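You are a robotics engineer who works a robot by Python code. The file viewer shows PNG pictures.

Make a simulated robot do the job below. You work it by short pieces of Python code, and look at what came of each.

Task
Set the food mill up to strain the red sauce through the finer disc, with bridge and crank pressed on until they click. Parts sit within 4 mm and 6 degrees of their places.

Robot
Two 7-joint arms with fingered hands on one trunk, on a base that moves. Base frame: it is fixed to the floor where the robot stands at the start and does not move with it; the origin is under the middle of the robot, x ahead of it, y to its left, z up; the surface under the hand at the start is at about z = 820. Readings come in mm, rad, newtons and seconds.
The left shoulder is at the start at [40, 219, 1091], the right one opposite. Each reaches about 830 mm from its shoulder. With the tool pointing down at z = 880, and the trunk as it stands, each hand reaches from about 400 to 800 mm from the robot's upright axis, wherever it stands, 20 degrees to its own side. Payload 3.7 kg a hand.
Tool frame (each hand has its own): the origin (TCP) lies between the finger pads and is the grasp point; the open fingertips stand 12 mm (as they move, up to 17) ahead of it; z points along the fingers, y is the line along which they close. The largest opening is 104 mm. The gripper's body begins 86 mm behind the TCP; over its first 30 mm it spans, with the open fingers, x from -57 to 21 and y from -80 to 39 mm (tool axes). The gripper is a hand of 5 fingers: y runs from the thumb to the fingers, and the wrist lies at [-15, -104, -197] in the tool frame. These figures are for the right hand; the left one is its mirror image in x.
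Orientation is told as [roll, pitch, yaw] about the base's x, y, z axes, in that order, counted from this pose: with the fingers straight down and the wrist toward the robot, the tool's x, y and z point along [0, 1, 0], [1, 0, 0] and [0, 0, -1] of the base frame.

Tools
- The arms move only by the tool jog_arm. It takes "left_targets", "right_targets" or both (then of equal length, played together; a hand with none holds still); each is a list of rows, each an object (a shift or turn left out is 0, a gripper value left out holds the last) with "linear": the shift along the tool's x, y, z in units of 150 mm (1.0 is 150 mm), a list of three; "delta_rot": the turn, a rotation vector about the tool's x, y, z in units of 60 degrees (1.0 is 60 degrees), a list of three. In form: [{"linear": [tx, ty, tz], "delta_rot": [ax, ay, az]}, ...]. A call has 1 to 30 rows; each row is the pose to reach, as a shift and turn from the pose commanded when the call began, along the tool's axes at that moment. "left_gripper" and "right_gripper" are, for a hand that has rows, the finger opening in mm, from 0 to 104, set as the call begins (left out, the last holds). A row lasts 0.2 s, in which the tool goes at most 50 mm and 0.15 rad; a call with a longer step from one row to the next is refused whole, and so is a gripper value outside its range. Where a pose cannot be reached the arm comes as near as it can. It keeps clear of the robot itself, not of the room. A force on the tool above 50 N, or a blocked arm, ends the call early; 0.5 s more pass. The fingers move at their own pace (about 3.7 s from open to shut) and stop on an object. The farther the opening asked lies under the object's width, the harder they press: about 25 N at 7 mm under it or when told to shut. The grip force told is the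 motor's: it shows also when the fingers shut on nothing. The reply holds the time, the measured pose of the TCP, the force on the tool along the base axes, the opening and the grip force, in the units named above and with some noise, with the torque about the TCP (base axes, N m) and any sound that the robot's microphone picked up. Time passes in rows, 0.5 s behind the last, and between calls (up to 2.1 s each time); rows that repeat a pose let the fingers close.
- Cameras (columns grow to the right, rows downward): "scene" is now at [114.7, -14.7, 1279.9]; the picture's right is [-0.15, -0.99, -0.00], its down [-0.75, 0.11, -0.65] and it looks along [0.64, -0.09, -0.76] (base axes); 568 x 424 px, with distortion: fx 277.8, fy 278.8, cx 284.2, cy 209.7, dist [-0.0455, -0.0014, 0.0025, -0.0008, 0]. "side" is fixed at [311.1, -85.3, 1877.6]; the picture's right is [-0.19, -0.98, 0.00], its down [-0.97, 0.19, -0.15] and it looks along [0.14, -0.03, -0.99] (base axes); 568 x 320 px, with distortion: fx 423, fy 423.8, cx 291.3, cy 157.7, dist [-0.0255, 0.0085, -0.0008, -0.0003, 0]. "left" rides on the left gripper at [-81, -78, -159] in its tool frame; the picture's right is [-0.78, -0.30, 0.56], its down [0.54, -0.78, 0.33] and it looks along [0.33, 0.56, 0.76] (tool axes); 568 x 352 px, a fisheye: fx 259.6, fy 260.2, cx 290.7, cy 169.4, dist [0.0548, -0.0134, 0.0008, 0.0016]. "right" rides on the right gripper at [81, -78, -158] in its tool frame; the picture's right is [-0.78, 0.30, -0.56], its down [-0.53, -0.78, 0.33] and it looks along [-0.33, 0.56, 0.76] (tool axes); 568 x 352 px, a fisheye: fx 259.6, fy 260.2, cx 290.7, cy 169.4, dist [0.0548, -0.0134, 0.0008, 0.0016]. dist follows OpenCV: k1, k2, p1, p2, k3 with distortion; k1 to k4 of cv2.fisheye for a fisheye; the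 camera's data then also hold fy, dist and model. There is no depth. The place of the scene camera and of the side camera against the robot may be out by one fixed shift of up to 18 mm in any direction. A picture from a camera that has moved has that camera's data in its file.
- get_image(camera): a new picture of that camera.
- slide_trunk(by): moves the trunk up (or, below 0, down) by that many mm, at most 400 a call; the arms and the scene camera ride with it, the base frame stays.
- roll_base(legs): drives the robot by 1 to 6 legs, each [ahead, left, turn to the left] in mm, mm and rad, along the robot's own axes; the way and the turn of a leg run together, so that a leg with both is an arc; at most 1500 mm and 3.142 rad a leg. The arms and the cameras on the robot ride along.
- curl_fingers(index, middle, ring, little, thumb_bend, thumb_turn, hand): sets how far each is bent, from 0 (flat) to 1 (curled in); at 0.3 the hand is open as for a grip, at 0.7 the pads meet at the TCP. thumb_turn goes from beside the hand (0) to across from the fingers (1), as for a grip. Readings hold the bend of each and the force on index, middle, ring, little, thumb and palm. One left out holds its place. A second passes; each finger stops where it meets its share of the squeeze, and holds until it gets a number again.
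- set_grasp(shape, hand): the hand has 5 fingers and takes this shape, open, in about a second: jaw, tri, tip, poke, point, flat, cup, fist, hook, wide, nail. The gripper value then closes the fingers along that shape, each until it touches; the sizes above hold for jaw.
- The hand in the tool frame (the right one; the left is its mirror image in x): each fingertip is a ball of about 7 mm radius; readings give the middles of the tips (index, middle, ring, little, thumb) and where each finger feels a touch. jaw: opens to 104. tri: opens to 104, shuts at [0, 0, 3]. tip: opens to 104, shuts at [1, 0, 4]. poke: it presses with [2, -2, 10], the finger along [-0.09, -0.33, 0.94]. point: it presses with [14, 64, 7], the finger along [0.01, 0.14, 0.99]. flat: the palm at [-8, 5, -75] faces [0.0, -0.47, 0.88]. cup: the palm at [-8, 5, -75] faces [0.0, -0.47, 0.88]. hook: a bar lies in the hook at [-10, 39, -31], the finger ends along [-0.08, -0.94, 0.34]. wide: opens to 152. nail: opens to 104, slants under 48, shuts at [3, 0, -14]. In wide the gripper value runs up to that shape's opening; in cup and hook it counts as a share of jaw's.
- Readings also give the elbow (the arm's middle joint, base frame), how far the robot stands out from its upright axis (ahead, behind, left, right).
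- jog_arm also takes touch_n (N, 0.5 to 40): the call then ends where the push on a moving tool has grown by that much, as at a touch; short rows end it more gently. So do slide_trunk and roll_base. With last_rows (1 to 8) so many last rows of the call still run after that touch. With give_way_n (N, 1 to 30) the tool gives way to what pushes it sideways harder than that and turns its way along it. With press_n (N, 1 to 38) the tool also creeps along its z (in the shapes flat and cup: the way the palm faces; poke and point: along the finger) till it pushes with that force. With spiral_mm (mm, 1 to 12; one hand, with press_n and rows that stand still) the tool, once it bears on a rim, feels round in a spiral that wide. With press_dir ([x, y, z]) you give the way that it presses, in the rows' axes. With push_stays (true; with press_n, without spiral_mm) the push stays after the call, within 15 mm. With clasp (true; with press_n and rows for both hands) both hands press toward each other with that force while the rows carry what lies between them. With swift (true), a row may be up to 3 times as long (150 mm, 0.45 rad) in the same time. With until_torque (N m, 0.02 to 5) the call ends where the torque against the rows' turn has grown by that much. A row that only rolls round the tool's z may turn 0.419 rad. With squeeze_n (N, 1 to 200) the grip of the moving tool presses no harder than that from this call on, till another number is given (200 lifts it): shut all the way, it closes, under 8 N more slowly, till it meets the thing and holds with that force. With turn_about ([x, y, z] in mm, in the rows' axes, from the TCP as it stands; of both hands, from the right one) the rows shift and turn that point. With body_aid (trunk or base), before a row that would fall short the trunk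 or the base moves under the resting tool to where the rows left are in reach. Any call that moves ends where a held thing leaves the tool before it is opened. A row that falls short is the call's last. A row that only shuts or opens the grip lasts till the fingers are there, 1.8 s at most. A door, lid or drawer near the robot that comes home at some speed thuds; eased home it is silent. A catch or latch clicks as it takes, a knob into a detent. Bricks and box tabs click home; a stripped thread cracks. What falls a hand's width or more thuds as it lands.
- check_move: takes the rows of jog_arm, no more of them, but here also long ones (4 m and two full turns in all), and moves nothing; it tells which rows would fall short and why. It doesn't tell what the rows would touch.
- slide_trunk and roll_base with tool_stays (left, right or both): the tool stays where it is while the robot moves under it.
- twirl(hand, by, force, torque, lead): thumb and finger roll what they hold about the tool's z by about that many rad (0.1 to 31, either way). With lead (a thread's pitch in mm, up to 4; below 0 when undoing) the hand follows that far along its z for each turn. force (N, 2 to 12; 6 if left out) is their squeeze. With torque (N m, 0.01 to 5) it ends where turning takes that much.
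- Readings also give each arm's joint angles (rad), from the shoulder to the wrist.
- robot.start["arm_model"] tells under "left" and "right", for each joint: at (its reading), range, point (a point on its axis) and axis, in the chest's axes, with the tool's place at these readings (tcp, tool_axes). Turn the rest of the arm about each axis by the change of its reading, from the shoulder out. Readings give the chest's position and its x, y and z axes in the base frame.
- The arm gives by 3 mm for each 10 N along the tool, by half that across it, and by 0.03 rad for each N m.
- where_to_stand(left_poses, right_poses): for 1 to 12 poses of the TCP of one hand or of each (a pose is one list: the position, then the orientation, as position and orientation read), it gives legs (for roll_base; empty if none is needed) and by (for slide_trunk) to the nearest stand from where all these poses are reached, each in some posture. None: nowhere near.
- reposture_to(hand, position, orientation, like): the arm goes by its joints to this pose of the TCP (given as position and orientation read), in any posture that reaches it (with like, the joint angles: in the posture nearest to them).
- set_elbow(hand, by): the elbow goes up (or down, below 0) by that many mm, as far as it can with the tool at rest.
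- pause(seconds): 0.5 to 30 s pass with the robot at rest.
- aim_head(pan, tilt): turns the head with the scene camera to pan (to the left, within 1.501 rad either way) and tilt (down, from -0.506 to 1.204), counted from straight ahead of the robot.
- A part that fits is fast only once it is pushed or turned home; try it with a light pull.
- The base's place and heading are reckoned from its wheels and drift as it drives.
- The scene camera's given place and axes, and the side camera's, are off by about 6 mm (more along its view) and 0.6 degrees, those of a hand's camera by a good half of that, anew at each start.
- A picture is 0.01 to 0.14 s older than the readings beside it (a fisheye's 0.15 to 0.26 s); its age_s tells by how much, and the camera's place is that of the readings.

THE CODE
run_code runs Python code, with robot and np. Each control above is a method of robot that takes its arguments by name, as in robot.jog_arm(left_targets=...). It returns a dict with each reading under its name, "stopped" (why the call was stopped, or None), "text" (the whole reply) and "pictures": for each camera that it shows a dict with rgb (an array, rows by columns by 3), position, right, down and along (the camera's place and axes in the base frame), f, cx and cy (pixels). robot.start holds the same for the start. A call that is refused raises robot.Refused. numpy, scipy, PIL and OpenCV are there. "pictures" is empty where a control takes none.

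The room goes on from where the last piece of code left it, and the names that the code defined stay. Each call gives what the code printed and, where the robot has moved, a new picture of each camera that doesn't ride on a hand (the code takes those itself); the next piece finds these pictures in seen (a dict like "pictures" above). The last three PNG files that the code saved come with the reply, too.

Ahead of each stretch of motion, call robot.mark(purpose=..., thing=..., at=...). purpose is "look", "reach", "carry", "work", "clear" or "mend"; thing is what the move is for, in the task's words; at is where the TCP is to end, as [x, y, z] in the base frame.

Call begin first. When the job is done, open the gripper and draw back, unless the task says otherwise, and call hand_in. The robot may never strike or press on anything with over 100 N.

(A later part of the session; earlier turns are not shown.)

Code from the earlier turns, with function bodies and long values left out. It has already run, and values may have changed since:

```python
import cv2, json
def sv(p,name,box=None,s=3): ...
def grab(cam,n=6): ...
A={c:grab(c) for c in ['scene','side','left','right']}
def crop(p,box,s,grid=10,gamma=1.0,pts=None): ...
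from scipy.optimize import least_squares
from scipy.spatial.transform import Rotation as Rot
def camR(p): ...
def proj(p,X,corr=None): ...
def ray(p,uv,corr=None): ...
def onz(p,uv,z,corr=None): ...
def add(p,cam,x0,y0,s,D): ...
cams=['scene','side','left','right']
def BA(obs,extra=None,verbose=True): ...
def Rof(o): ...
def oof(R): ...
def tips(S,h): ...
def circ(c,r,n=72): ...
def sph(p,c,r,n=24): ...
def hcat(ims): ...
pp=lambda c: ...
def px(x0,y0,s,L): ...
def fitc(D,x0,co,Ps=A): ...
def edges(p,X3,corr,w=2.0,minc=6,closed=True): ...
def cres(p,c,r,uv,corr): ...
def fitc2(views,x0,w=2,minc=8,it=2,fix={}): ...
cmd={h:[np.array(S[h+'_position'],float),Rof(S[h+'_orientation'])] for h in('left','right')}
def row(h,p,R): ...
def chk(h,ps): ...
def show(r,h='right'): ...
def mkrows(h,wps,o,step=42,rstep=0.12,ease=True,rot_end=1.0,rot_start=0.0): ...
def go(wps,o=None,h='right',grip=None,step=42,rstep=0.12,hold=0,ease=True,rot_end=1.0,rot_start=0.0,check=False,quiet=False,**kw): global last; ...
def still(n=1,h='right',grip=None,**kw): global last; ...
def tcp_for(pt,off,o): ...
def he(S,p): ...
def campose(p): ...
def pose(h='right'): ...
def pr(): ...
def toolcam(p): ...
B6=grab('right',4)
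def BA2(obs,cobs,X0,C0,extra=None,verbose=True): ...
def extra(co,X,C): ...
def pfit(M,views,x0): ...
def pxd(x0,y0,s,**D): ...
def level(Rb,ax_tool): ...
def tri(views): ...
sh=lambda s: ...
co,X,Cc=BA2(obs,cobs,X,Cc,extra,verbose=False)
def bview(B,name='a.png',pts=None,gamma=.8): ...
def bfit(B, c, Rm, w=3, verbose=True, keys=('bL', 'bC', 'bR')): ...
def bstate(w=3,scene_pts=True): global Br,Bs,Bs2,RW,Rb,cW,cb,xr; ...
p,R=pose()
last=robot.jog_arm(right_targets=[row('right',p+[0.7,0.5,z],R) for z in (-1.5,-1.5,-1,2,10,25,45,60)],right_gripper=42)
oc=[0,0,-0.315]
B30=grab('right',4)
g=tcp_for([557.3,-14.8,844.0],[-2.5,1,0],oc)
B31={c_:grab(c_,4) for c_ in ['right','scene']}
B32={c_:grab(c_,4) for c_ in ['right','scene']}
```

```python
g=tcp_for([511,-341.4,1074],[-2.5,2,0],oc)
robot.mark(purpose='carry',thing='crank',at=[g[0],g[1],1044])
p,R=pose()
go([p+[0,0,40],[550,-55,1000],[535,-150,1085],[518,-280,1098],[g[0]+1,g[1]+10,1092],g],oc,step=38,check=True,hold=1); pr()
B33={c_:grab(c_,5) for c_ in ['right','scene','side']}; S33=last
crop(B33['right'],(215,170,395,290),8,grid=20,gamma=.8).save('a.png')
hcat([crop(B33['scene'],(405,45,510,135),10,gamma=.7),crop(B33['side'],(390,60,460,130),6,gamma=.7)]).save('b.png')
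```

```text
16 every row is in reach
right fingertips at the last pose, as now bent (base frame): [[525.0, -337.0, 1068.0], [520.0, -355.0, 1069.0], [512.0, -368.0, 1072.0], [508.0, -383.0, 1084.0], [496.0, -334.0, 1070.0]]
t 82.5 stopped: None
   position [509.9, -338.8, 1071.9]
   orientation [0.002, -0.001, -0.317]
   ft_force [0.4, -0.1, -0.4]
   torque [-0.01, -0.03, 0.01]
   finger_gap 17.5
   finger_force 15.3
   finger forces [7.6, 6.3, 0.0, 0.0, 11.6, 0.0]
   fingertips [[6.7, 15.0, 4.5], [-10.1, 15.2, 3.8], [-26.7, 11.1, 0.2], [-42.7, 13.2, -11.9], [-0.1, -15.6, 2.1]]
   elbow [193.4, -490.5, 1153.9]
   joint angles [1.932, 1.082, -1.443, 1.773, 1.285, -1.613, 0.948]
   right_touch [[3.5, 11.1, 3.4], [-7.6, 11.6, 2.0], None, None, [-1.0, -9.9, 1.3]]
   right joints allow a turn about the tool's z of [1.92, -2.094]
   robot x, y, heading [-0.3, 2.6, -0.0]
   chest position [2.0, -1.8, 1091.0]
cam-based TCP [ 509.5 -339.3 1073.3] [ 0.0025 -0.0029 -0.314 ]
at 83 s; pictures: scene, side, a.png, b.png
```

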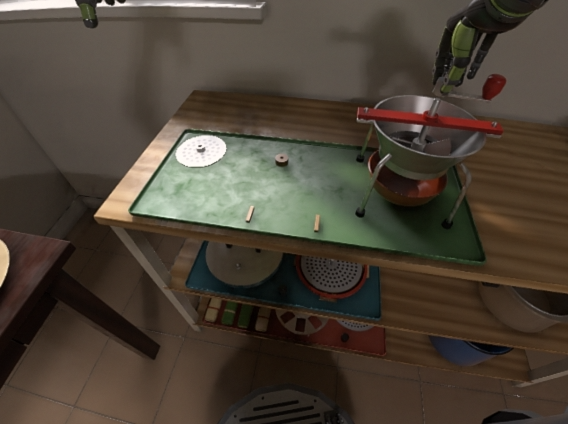

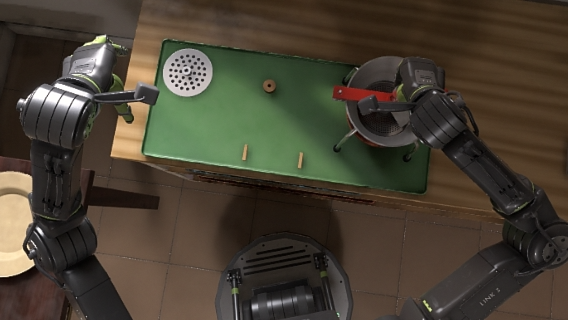

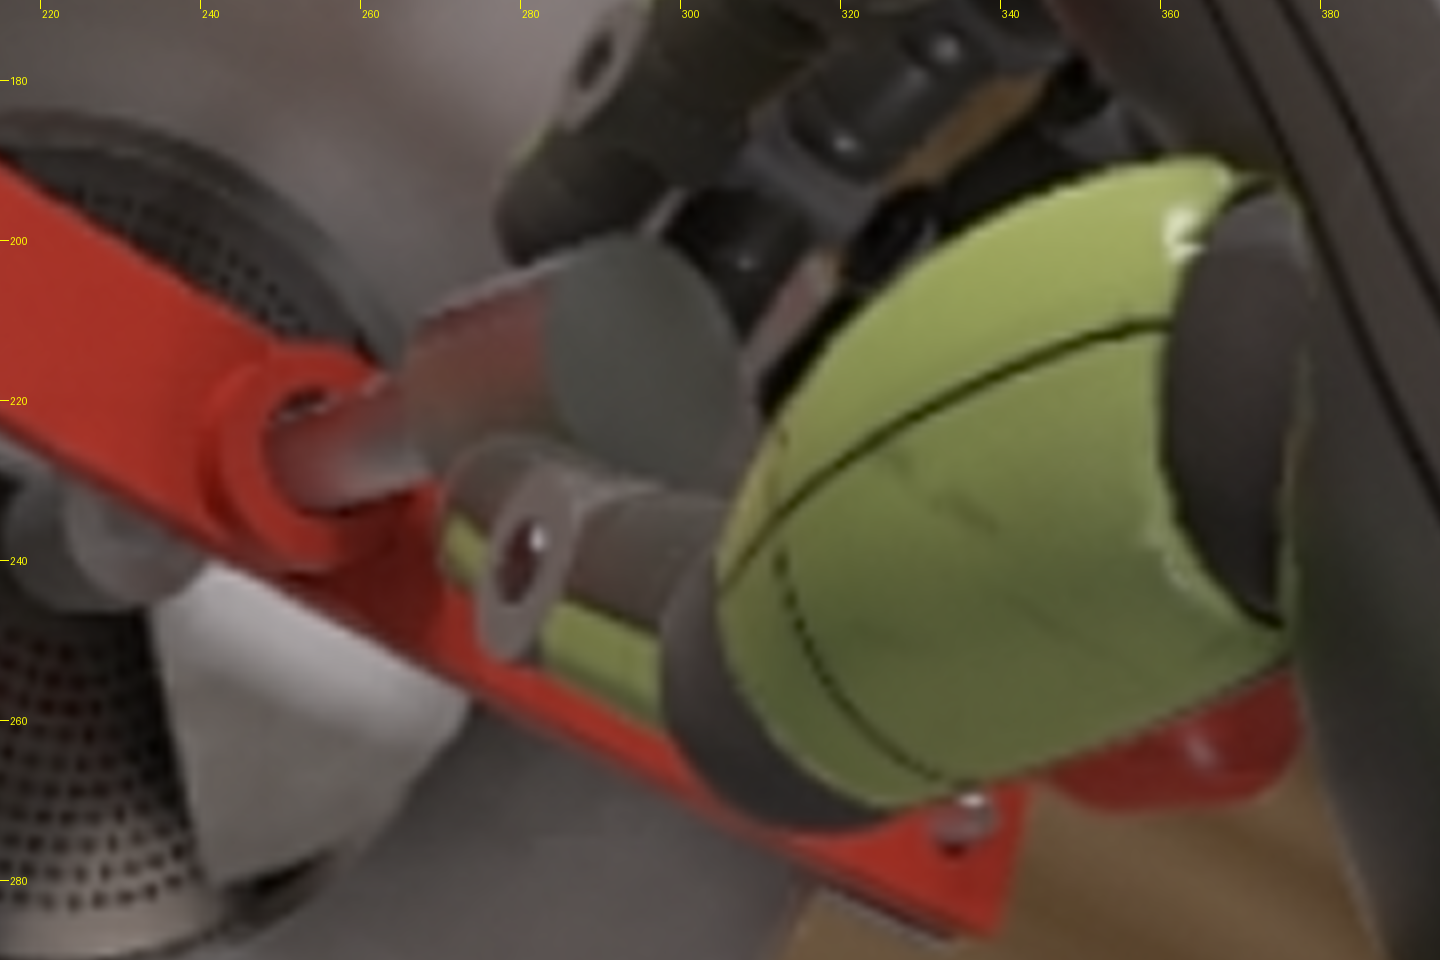

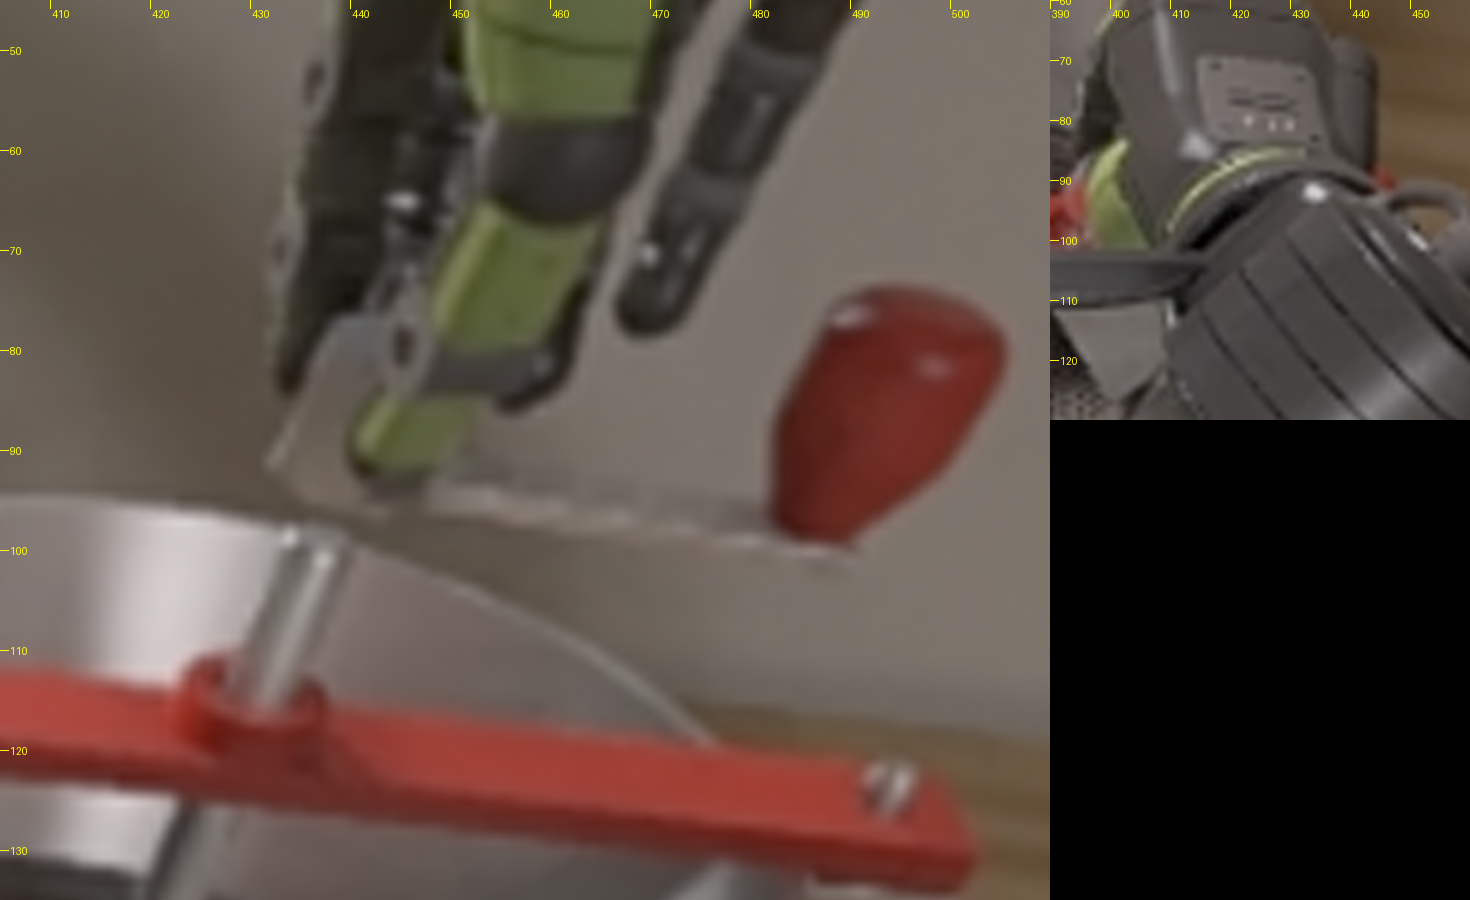

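```python
def redc(p_,box):
    x0,y0,x1,y1=box; a=p_['rgb'][y0:y1,x0:x1]; m=((a[...,0]-a[...,1])>0.3*a[...,0]).astype(np.uint8)
    n,lab,st,ce=cv2.connectedComponentsWithStats(m); k=1+np.argmax(st[1:,4]); P_=np.argwhere(lab==k)[:,::-1].astype(np.float32)
    M=cv2.moments(cv2.convexHull(P_)); return np.array([[x0+M['m10']/M['m00'],y0+M['m01']/M['m00']]])
kn,e=tri([(A['scene'],co['scene'],redc(A['scene'],(275,172,298,200))),(A['side'],co['side'],redc(A['side'],(264,115,284,136))),(B6,co['right'],redc(B6,(50,98,80,134))),(A['left'],co['left'],redc(A['left'],(508,188,532,214)))]); print(kn,e)
kM=np.array([-np.linalg.norm((kn-X['chub'])[:2]),0,X['chub'][2]-kn[2]]); print(kM)
def dist_to(p_,cr,W,uv):
    q=proj(p_,W,cr); o=[]
    for u in uv:
        i=np.argmin(np.linalg.norm(q-u,axis=1)); t=q[(i+1)%len(q)]-q[i-1]; t/=np.linalg.norm(t); e=u-q[i]; o.append(e[0]*t[1]-e[1]*t[0])
    return np.array(o)
def sync(Br,Bs):
    xr,e,E=fitc2([(Br,co['right'])],Cc['rim'],w=3.5,minc=6,it=3,fix={3:100}); xr,e,E=fitc2([(Br,co['right'])],xr,w=1.5,minc=6,it=2,fix={3:100}); print('rim R',xr.round(1),e.round(2))
    xs,e,E=fitc2([(Bs,co['scene'])],Cc['rim'],w=1.5,minc=6,it=3,fix={3:100,2:1000}); print('rim S',xs.round(1),e.round(2))
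    Bs2=dict(Bs); Bs2['position']=Bs['position']+(xr-xs)[:3]; return xr,Bs2
Br=B33['right']; xr,Bs2=sync(Br,B33['scene']); p,R=campose(Br)
top=px(215,170,8,[(548,340),(570,258),(625,235),(690,265),(740,350),(745,420),(600,455),(565,405)]); bot=px(215,170,8,[(405,380),(417,325),(410,430),(435,480),(450,297)])
botS=px(405,45,10,[(266,465),(380,520),(300,497)]); topS=px(405,45,10,[(330,330),(360,311)]); kS=redc(Bs2,(478,70,510,103))
def fcr(x):
    Rm=Rot.from_rotvec(x[3:]); W=lambda M:p+(x[:3]+Rm.apply(M))@R.T
    ct_,cb_=W(circ([0,0,0],12.2,360)),W(circ([0,0,22],12.2,360))
    return np.r_[dist_to(Br,co['right'],ct_,top),dist_to(Br,co['right'],cb_,bot),dist_to(Bs2,co['scene'],cb_,botS),dist_to(Bs2,co['scene'],ct_,topS),(proj(Bs2,W(kM),co['scene'])-kS).ravel()*1.5,(x[2]+4)/3,x[5]/0.08]
s=least_squares(fcr,[-2.5,2,-4,0,0,0],diff_step=None,x_scale=[1,1,1,.02,.02,.02]); x=s.x; print(x.round(3),s.fun.round(1))
Rk=Rot.from_rotvec(x[3:]).as_matrix(); kb=x[:3]+Rk@[0,0,22]; print('hub bottom tool',kb.round(1),'world',(p+R@kb).round(1),oof(R@Rk).round(3))
print('shaft at boss',onz(Br,px(215,170,8,[(318,462)]),xr[2]+16,co['right']),'boss',onz(Br,px(215,170,8,[(315,455)]),xr[2]+16,co['right']),'phub',onz(Br,px(215,170,8,[(137,530)]),xr[2]-43,co['right']),'top by scene',onz(Bs2,px(405,45,10,[(314,540)]),xr[2]+44.5,co['scene']))
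```

```text
[533.71913972 -84.9019344  855.76269494] [0.6, 0.23, 0.73, 0.15]
[-74.06436892   0.          -7.99803111]
rim R [ 511.  -340.7  999.5  100. ] 0.1
rim S [ 510.5 -340.7 1000.   100. ] 0.1
[-4.824  3.079 -3.031  0.081  0.12   0.007] [ 0.2  0.3 -0.3 -0.2  0.6  1.3 -0.2 -0.1 -0.1  0.2  0.1  0.2 -0.4  1.1  0.4  0.9  1.1  1.   0.2 -0.2  0.3  0.1]
hub bottom tool [-2.2  1.3 18.7] world [ 510.1 -341.7 1054.6] [ 0.122  0.078 -0.316]
shaft at boss [[ 509.8498063  -340.39838674 1015.48655426]] boss [[ 510.60931091 -339.93490299 1015.48655426]] phub [[ 509.1271348  -341.00121343  956.48655426]] top by scene [[ 510.82233613 -340.23712213 1043.98655426]]
at 83 s; pictures: none, as the robot has not moved
```

```python
Rk=Rot.from_rotvec([0.06,0.115,0.0]).as_matrix()
R1=level(R,-Rk[:,2]); g=np.array([510.3,-340.4,1048.3])-R1@kb; print(g,oof(R1))
go([g],R1,step=3,rstep=0.045,hold=1); pr()
B34={c_:grab(c_,5) for c_ in ['right','scene']}
Br=B34['right']; xr,Bs2=sync(Br,B34['scene']); p,R=campose(Br); print('hub bottom',(p+R@kb).round(1),'rel',(p+R@kb-xr[:3]).round(1))
W=lambda M:p+(x[:3]+Rot.from_rotvec(x[3:]).apply(M))@R.T
MP=np.vstack([W(circ([0,0,0],12.2,24)),W(circ([0,0,22],12.2,24)),W(kM),circ(xr[:3]+[-0.8,0.3,16],6,12),circ(xr[:3]+[-0.7,0.3,44.5],6,12)])
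hcat([crop(Br,(225,180,325,270),8,gamma=.8,pts=proj(Br,MP,co['right'])),crop(Bs2,(415,55,510,135),8,gamma=.7,pts=proj(Bs2,MP,co['scene']))]).save('b.png')
print(proj(Bs2,W(kM),co['scene']),redc(Bs2,(478,66,512,104)))
```

```text
[ 509.32557157 -335.54250984 1066.55187237] [-0.11513783 -0.05986765 -0.31026297]
t 83.7 stopped: None
   position [509.3, -334.1, 1066.0]
   orientation [-0.116, -0.057, -0.313]
   ft_force [0.2, 0.4, -0.6]
   torque [0.04, 0.01, -0.03]
   finger_gap 17.0
   finger_force 19.8
   finger forces [9.2, 6.5, 0.0, 0.1, 14.7, 0.1]
   fingertips [[8.0, 15.1, 3.5], [-10.1, 15.2, 3.8], [-26.7, 11.1, 0.2], [-42.7, 13.2, -11.9], [-0.6, -14.2, 2.0]]
   elbow [202.5, -482.5, 1154.0]
   joint angles [1.934, 1.047, -1.477, 1.841, 1.182, -1.662, 0.976]
   right_touch [[4.0, 10.5, 3.9], [-8.7, 11.5, 2.2], None, None, [-1.3, -10.2, 2.5]]
   right joints allow a turn about the tool's z of [1.92, -2.269]
   robot x, y, heading [-0.3, 2.6, -0.0]
   chest position [2.0, -1.7, 1091.0]
cam-based TCP [ 508.2 -334.2 1067.5] [-0.1145 -0.0568 -0.3135]
rim R [ 510.1 -341.4  999.8  100. ] 0.12
rim S [ 510.5 -340.8 1000.   100. ] 0.1
hub bottom [ 509.1 -339.1 1049.2] rel [-1.   2.3 49.4]
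[[490.93735652  84.42934064]] [[491.06772101  83.66585564]]
at 84 s; pictures: scene, side, b.png
```

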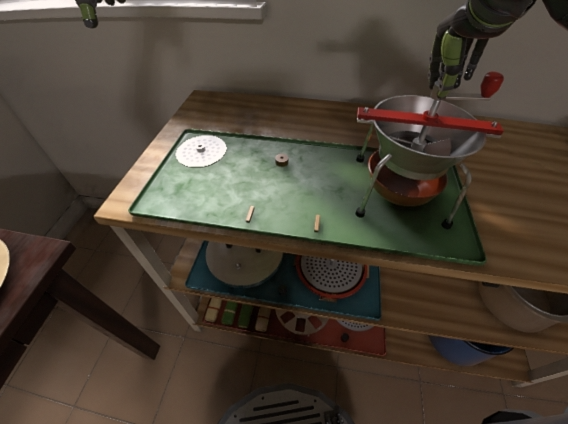

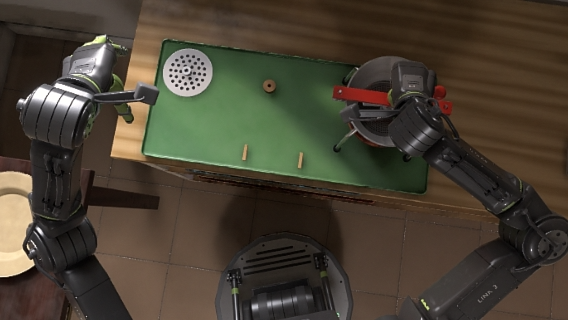

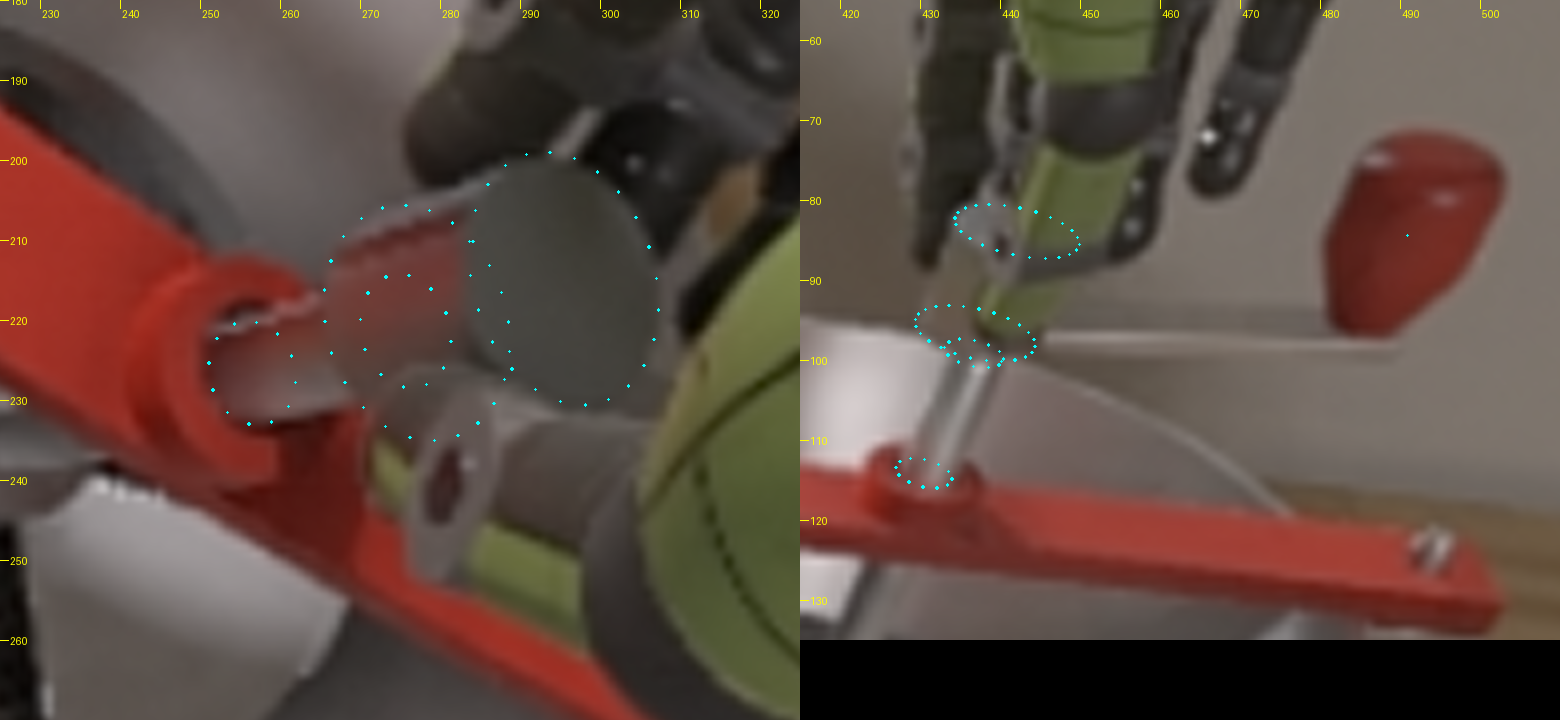

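```python
p,R=pose(); t=p+[0.3,-1.7,0]; z34=p[2]
go([t+[0,0,-1.5],t+[0,0,-27]],None,step=2.3,ease=False,touch_n=3,hold=1); pr()
def kstate():
    global Br,xr,Bs2,p,R
    Bq={c_:grab(c_,4) for c_ in ['right','scene']}
    Br=Bq['right']; xr,Bs2=sync(Br,Bq['scene']); p,R=campose(Br); print('hub bottom',(p+R@kb).round(1),'rel',(p+R@kb-xr[:3]).round(1))
    MP=np.vstack([W(circ([0,0,0],12.2,24)),W(circ([0,0,22],12.2,24)),W(kM)])
    hcat([crop(Br,(225,180,325,270),8,gamma=.8,pts=proj(Br,MP,co['right'])),crop(Bs2,(415,60,510,140),8,gamma=.7,pts=proj(Bs2,MP,co['scene']))]).save('b.png')
kstate()
```

```text
t 86.8 stopped: stopped in row 13 (right hand): the force on the tool changed by as much as was asked; the commanded pose now lies on the row's line, as far along as the tool got
   position [509.6, -337.4, 1043.7]
   orientation [-0.114, -0.053, -0.313]
   ft_force [-0.4, 0.1, -1.6]
   torque [0.06, 0.02, 0.01]
   finger_gap 17.1
   finger_force 22.2
   finger forces [10.3, 7.5, 0.0, 0.0, 17.4, 0.0]
   fingertips [[6.1, 14.4, 2.9], [-10.1, 15.2, 3.8], [-26.7, 11.1, 0.2], [-42.7, 13.2, -11.9], [-0.7, -14.1, 2.2]]
   elbow [195.7, -490.8, 1149.0]
   joint angles [1.915, 1.075, -1.522, 1.871, 1.161, -1.611, 1.002]
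   right_touch [[4.9, 10.7, 2.4], [-8.9, 12.0, 0.8], None, None, [-0.4, -9.7, 1.5]]
   right joints allow a turn about the tool's z of [2.094, -2.269]
   robot x, y, heading [-0.3, 2.6, -0.0]
   chest position [2.1, -1.8, 1091.1]
   heard snap
   stopped in row 13 (right hand) the force on the tool changed by as much as was asked; the commanded pose now lies on the row's line, as far along as the tool got
cam-based TCP [ 509.7 -337.1 1043.2] [-0.1141 -0.0537 -0.3117]
rim R [ 510.8 -341.3  998.3  100. ] 0.19
rim S [ 510.5 -340.7 1000.   100. ] 0.1
hub bottom [ 510.6 -341.9 1024.9] rel [-0.2 -0.6 26.6]
at 87 s; pictures: scene, side, b.png
```

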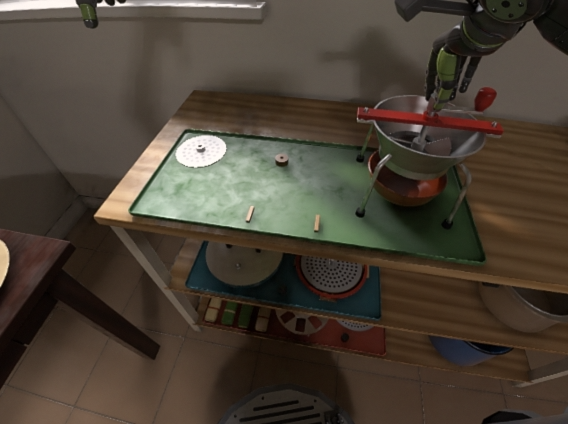

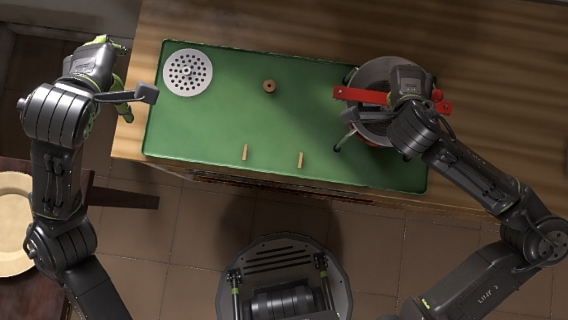

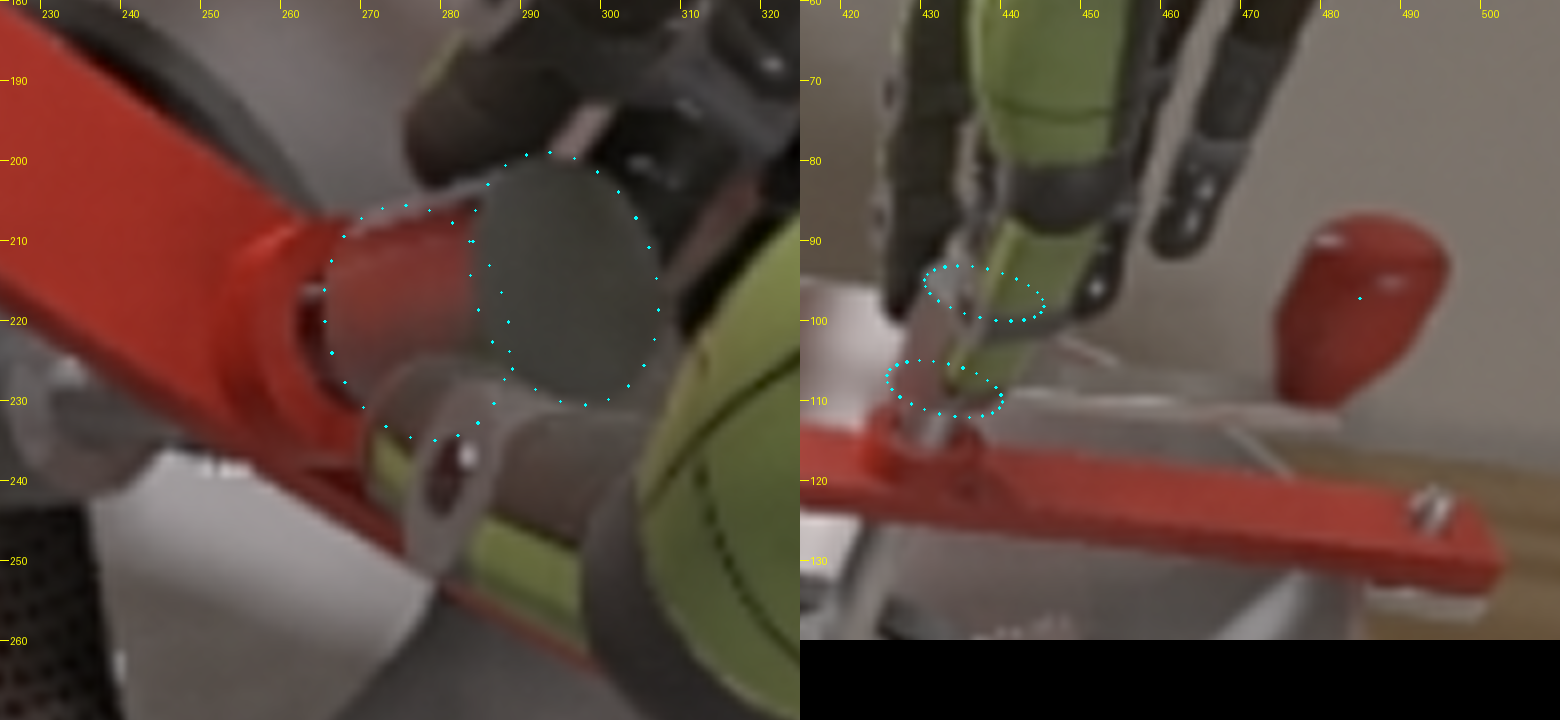

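```python
robot.mark(purpose='work',thing='crank',at=[510,-337,1045])
p,R=pose(); cmd['right']=[p,R]
last=robot.jog_arm(right_targets=[row('right',p+[0,0,z],R) for z in (1.2,2.5,2.5,2.5,2.5)]); show(last); pr()
kstate()
```

```text
t 88.0 stopped: None
   position [509.2, -336.7, 1046.5]
   orientation [-0.115, -0.055, -0.311]
   ft_force [0.3, -1.1, -1.7]
   torque [0.05, 0.0, -0.02]
   finger_gap 17.0
   finger_force 21.7
   finger forces [10.3, 7.1, 0.0, 0.0, 17.3, 0.1]
   fingertips [[6.1, 14.4, 2.9], [-10.1, 15.2, 3.8], [-26.7, 11.1, 0.2], [-42.7, 13.2, -11.9], [-0.7, -14.1, 2.2]]
   elbow [199.1, -490.5, 1152.2]
   joint angles [1.92, 1.072, -1.517, 1.869, 1.164, -1.618, 0.998]
   right_mean force [-0.41, 0.21, -1.65]
   right_touch [[5.2, 11.5, 2.7], [-8.8, 12.6, 2.2], None, None, [-1.6, -10.1, 1.8]]
   right joints allow a turn about the tool's z of [2.094, -2.269]
   robot x, y, heading [-0.3, 2.6, -0.0]
   chest position [2.1, -1.8, 1091.1]
cam-based TCP [ 508.8 -336.5 1048.3] [-0.1134 -0.0552 -0.3114]
rim R [ 510.3 -341.2  999.6  100. ] 0.11
rim S [ 510.5 -340.8 1000.   100. ] 0.1
hub bottom [ 509.7 -341.3 1030.1] rel [-0.6 -0.1 30.5]
at 88 s; pictures: scene, side, b.png
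```

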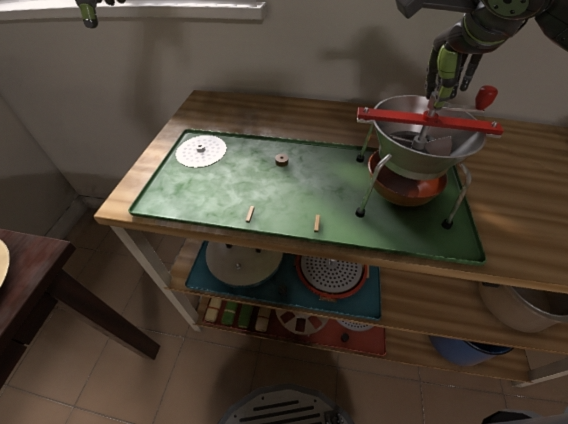

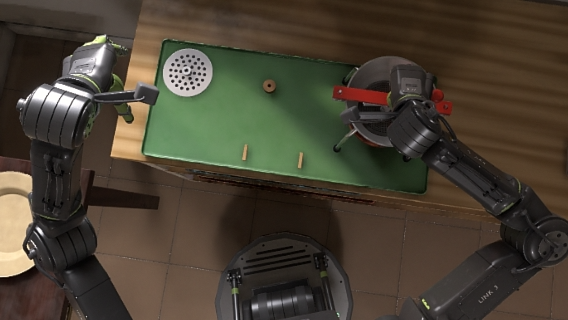

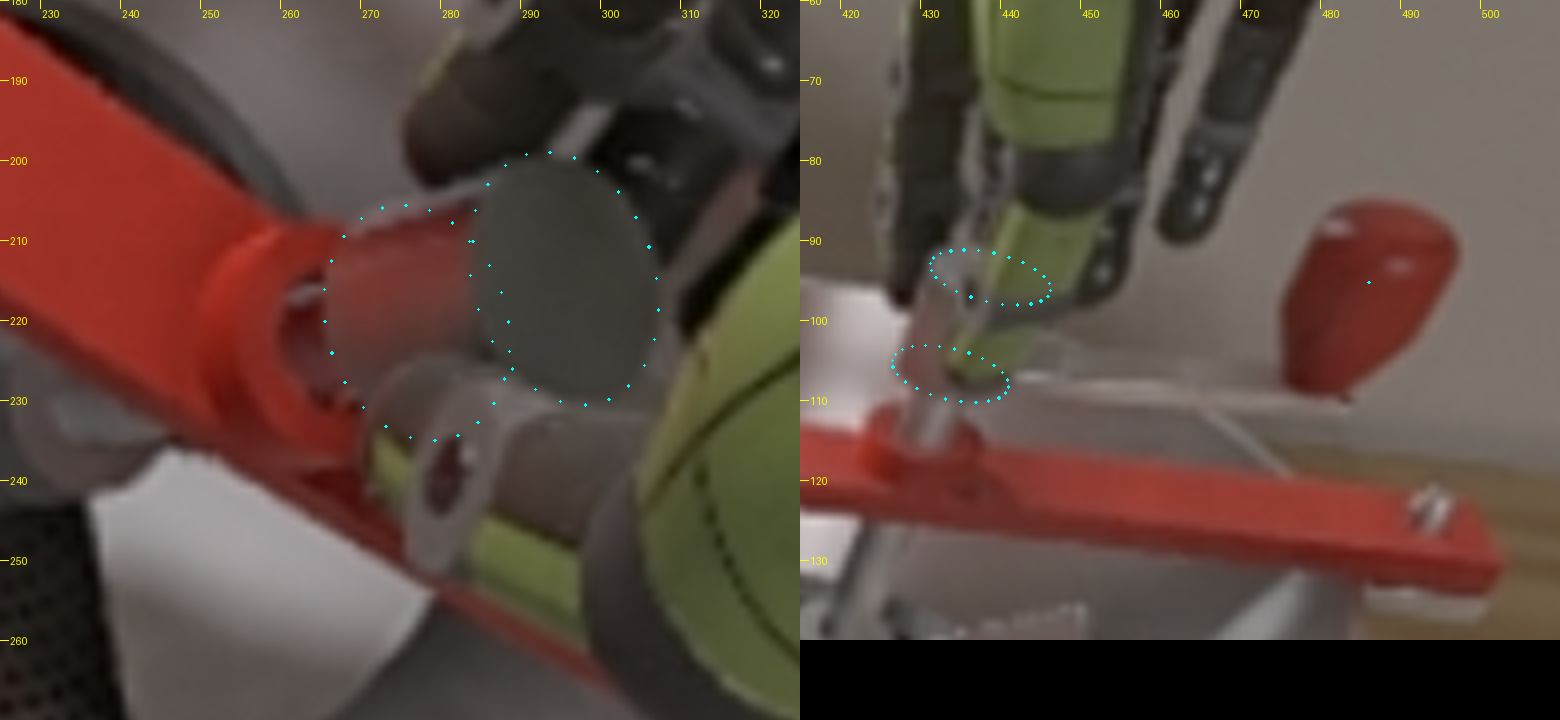

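```python
robot.mark(purpose='work',thing='crank',at=[510,-337,1042])
p,R=pose(); cmd['right']=[p,R]
last=robot.jog_arm(right_targets=[row('right',p+[0.5,0,-z],R) for z in (2,4,5.5,6.5,6.5,6.5)],touch_n=12); show(last); pr()
kstate()
```

```text
t 89.5 stopped: None
   position [509.8, -336.4, 1042.6]
   orientation [-0.113, -0.057, -0.311]
   ft_force [0.1, 0.2, 2.8]
   torque [0.01, 0.02, 0.01]
   finger_gap 17.4
   finger_force 21.8
   finger forces [10.7, 7.5, 0.0, 0.0, 18.4, 0.1]
   fingertips [[6.1, 14.4, 2.9], [-10.1, 15.2, 3.8], [-26.7, 11.1, 0.2], [-42.7, 13.2, -11.9], [-1.1, -14.1, 2.2]]
   elbow [198.0, -490.3, 1147.5]
   joint angles [1.908, 1.073, -1.518, 1.873, 1.155, -1.607, 1.005]
   right_mean force [0.03, 0.44, 3.94]
   right_touch [[4.9, 10.6, 3.5], [-9.1, 12.4, 1.7], None, None, [-0.1, -9.3, 2.7]]
   right joints allow a turn about the tool's z of [2.094, -2.269]
   robot x, y, heading [-0.3, 2.6, -0.0]
   chest position [1.8, -1.0, 1090.9]
cam-based TCP [ 510.7 -335.9 1044.5] [-0.1133 -0.0586 -0.3114]
rim R [ 511.5 -341.2 1000.1  100. ] 0.12
rim S [ 510.5 -340.8 1000.   100. ] 0.11
hub bottom [ 511.7 -340.7 1026.2] rel [ 0.2  0.5 26.2]
at 90 s; pictures: scene, side, b.png
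```

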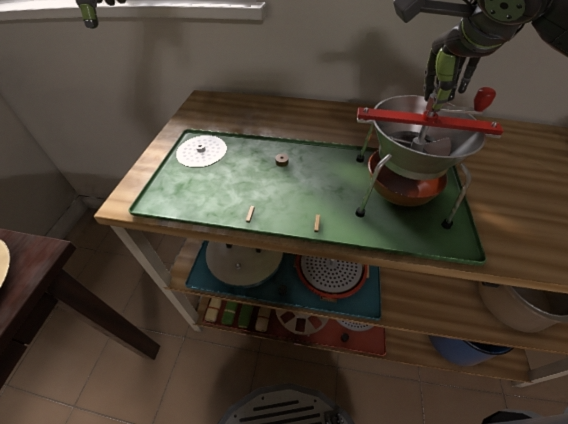

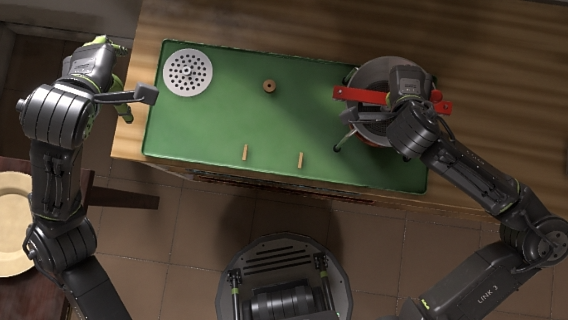

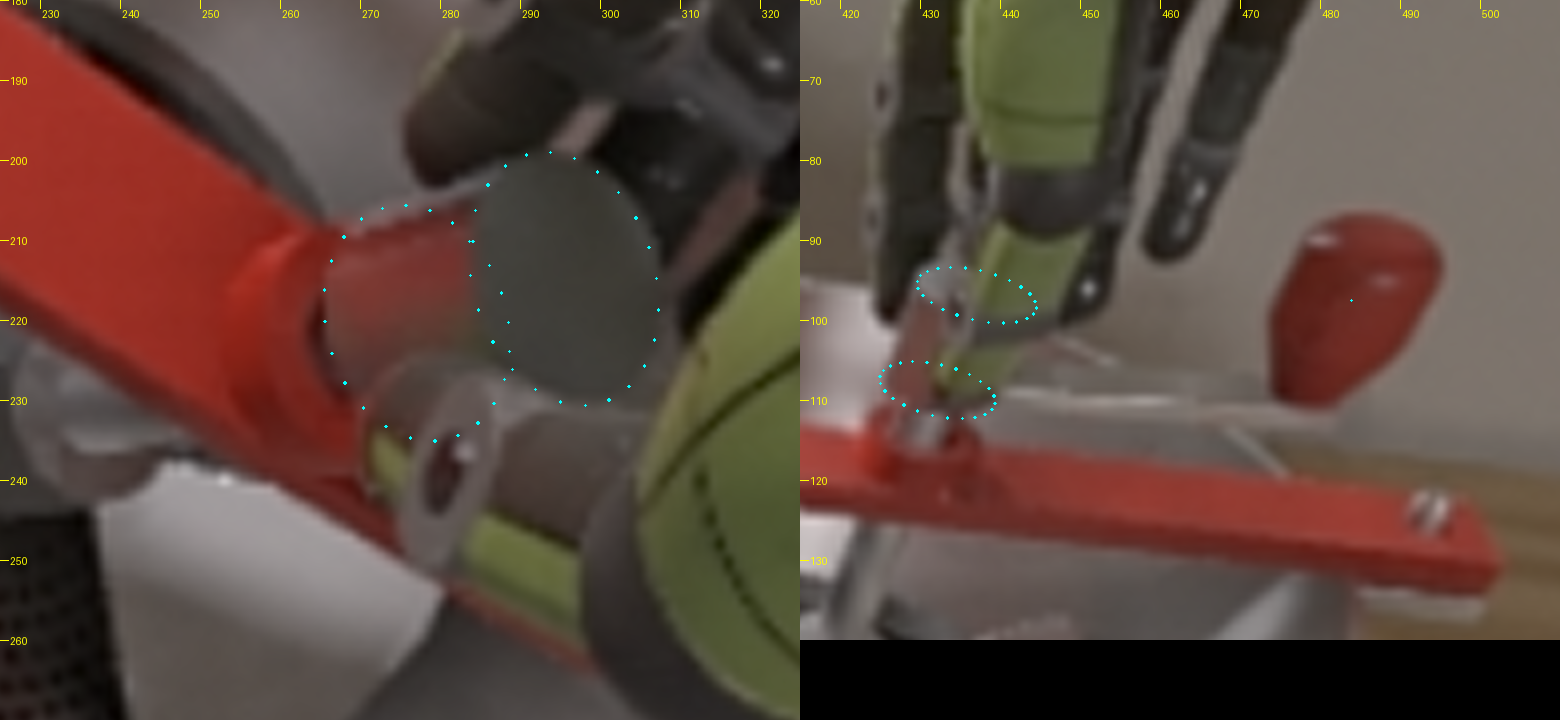

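```python
robot.mark(purpose='clear',thing='crank',at=[430,-300,1165])
p,R=pose(); cmd['right']=[p,R]
D_=[(0,0,1.5),(0,0,2.5),(0,0,3),(0,0,6),(0,0,18),(0,1,40),(-5,4,70),(-20,11,95),(-45,22,112),(-68,32,120),(-80,37,123)]
rows=[row('right',p+d_,R) for d_ in D_]
t_=robot.check_move(right_targets=rows)['text']; print(t_)
if 'every row is in reach' in t_:
    last=robot.jog_arm(right_targets=rows,right_gripper=70); show(last)
    F={c_:grab(c_,4) for c_ in cams}
    hcat([crop(F['right'],(110,130,340,330),4,gamma=.7,grid=20),crop(F['scene'],(345,65,510,235),4.5,gamma=.7,grid=20)]).save('a.png')
    hcat([crop(F['side'],(130,25,460,205),4.5,gamma=.8,grid=20)]).save('b.png')
    xr,Bs2=sync(F['right'],F['scene'])
```

```text
every row is in reach
right fingertips at the last pose, as now bent (base frame): [[445.0, -298.0, 1160.0], [441.0, -315.0, 1162.0], [432.0, -328.0, 1167.0], [429.0, -342.0, 1181.0], [416.0, -296.0, 1160.0]]
t 92.2 stopped: None
   position [428.7, -299.3, 1164.3]
   orientation [-0.116, -0.059, -0.311]
   ft_force [-0.5, -0.4, -0.5]
   torque [-0.01, 0.01, 0.0]
   finger_gap 67.4
   finger_force 0.1
   finger forces [0.0, 0.1, 0.0, 0.1, 0.1, 0.0]
   fingertips [[6.6, 42.0, 3.8], [-11.1, 41.9, 4.2], [-27.2, 43.5, 0.2], [-43.7, 43.2, -12.5], [-0.5, -43.4, 2.3]]
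   elbow [180.2, -474.1, 1218.1]
   joint angles [2.292, 0.995, -1.524, 1.909, 1.45, -1.88, 1.056]
   right joints allow a turn about the tool's z of [1.571, -2.269]
   robot x, y, heading [-0.3, 2.6, -0.0]
   chest position [1.8, -1.2, 1091.0]
rim R [ 509.4 -340.7  999.3  100. ] 0.11
rim S [ 510.5 -340.5 1000.   100. ] 0.1
at 92 s; pictures: scene, side, a.png, b.png
```

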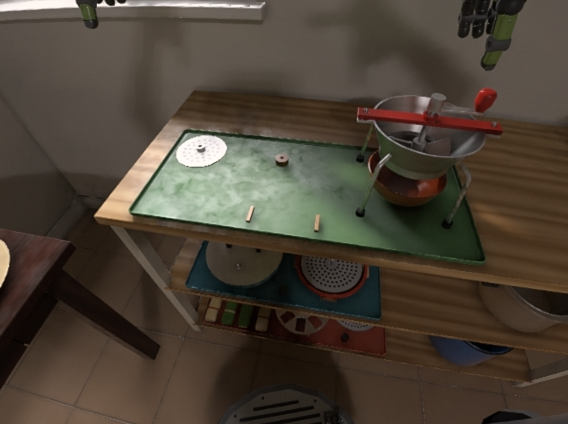

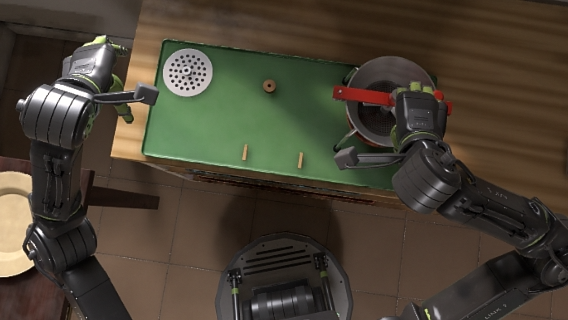

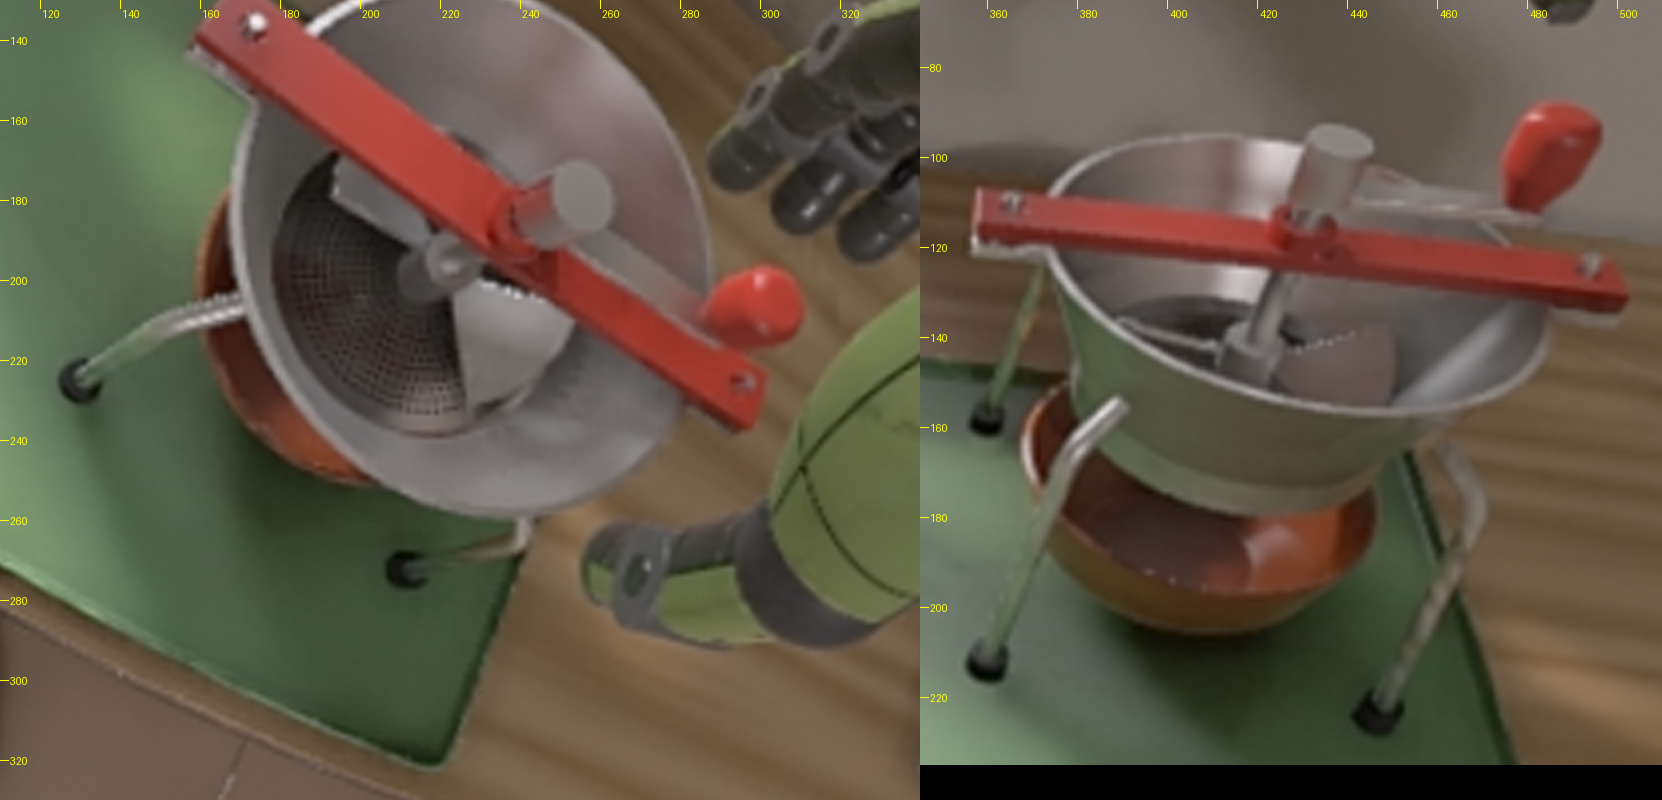

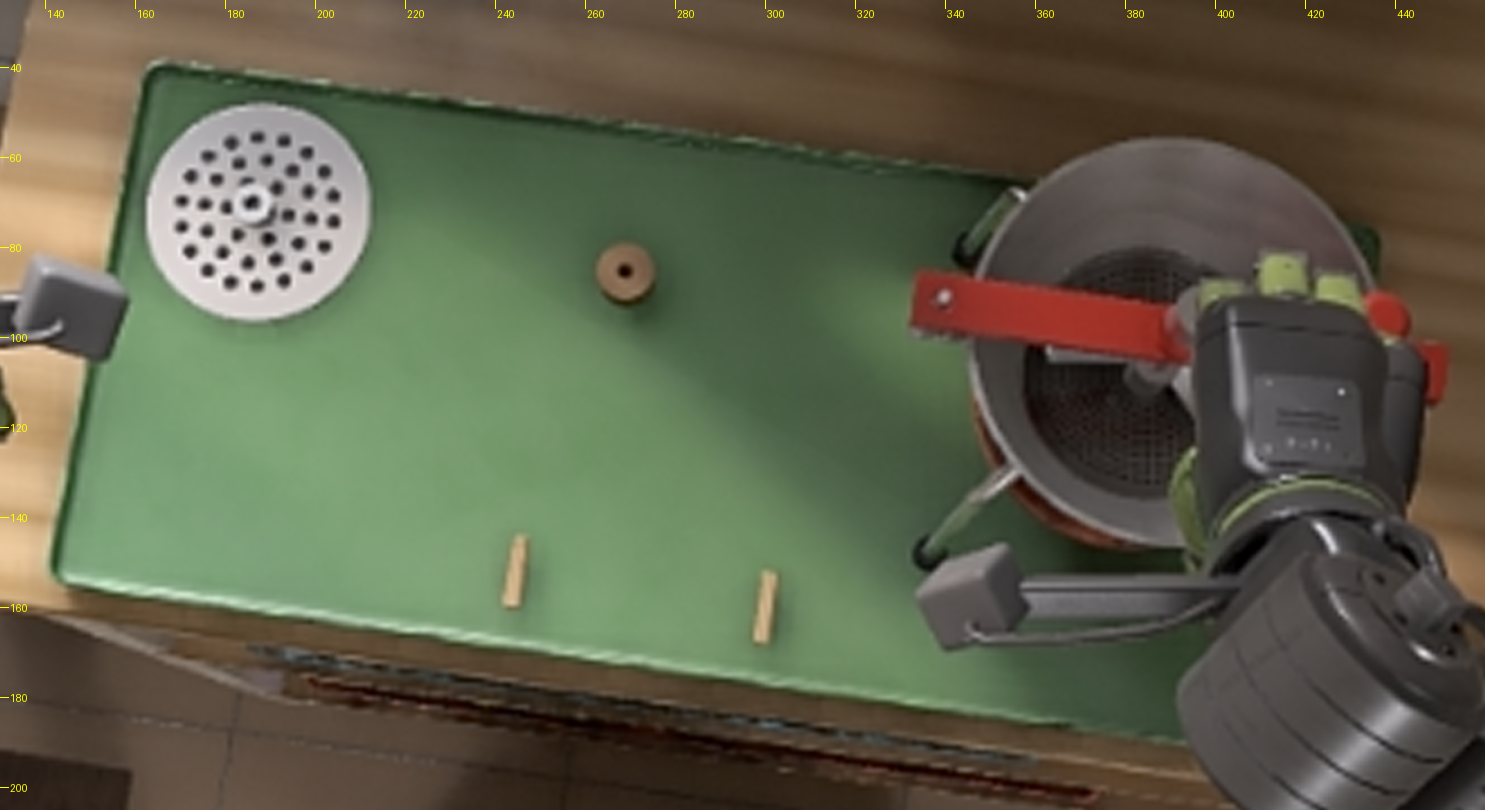

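```python
Br=F['right']
ch,e=tri([(Br,co['right'],px(110,130,4,[(582,197)])),(Bs2,co['scene'],px(345,65,4.5,[(420,143)]))]); print('crank hub top rel. mill axis',(ch-xr[:3]).round(1),e)
kn2,e=tri([(Br,co['right'],redc(Br,(286,193,314,218))),(Bs2,co['scene'],redc(Bs2,(470,84,500,114)))]); d=kn2-ch; print('crank arm tilt deg',np.degrees(np.arctan2(d[2],np.linalg.norm(d[:2]))-np.arctan2(8,74)).round(1),e)
ph=onz(Br,px(110,130,4,[(452,262)]),xr[2]-43,co['right'])[0]; print('paddle hub rel',(ph-xr[:3]).round(1),'shaft tilt deg',np.degrees(np.linalg.norm((ch-ph)[:2])/(ch-ph)[2]).round(1))
```

```text
crank hub top rel. mill axis [-0.9 -1.  49.1] [0.01, 0.01]
crank arm tilt deg -4.4 [0.32, 0.32]
paddle hub rel [  0.2  -1.5 -43. ] shaft tilt deg 0.7
at 92 s; pictures: none, as the robot has not moved
```

```python
hcat([crop(Br,(230,160,320,240),9,gamma=.8),crop(Bs2,(420,80,505,140),9,gamma=.7)]).save('a.png')
```

```text
at 92 s; pictures: a.png
```

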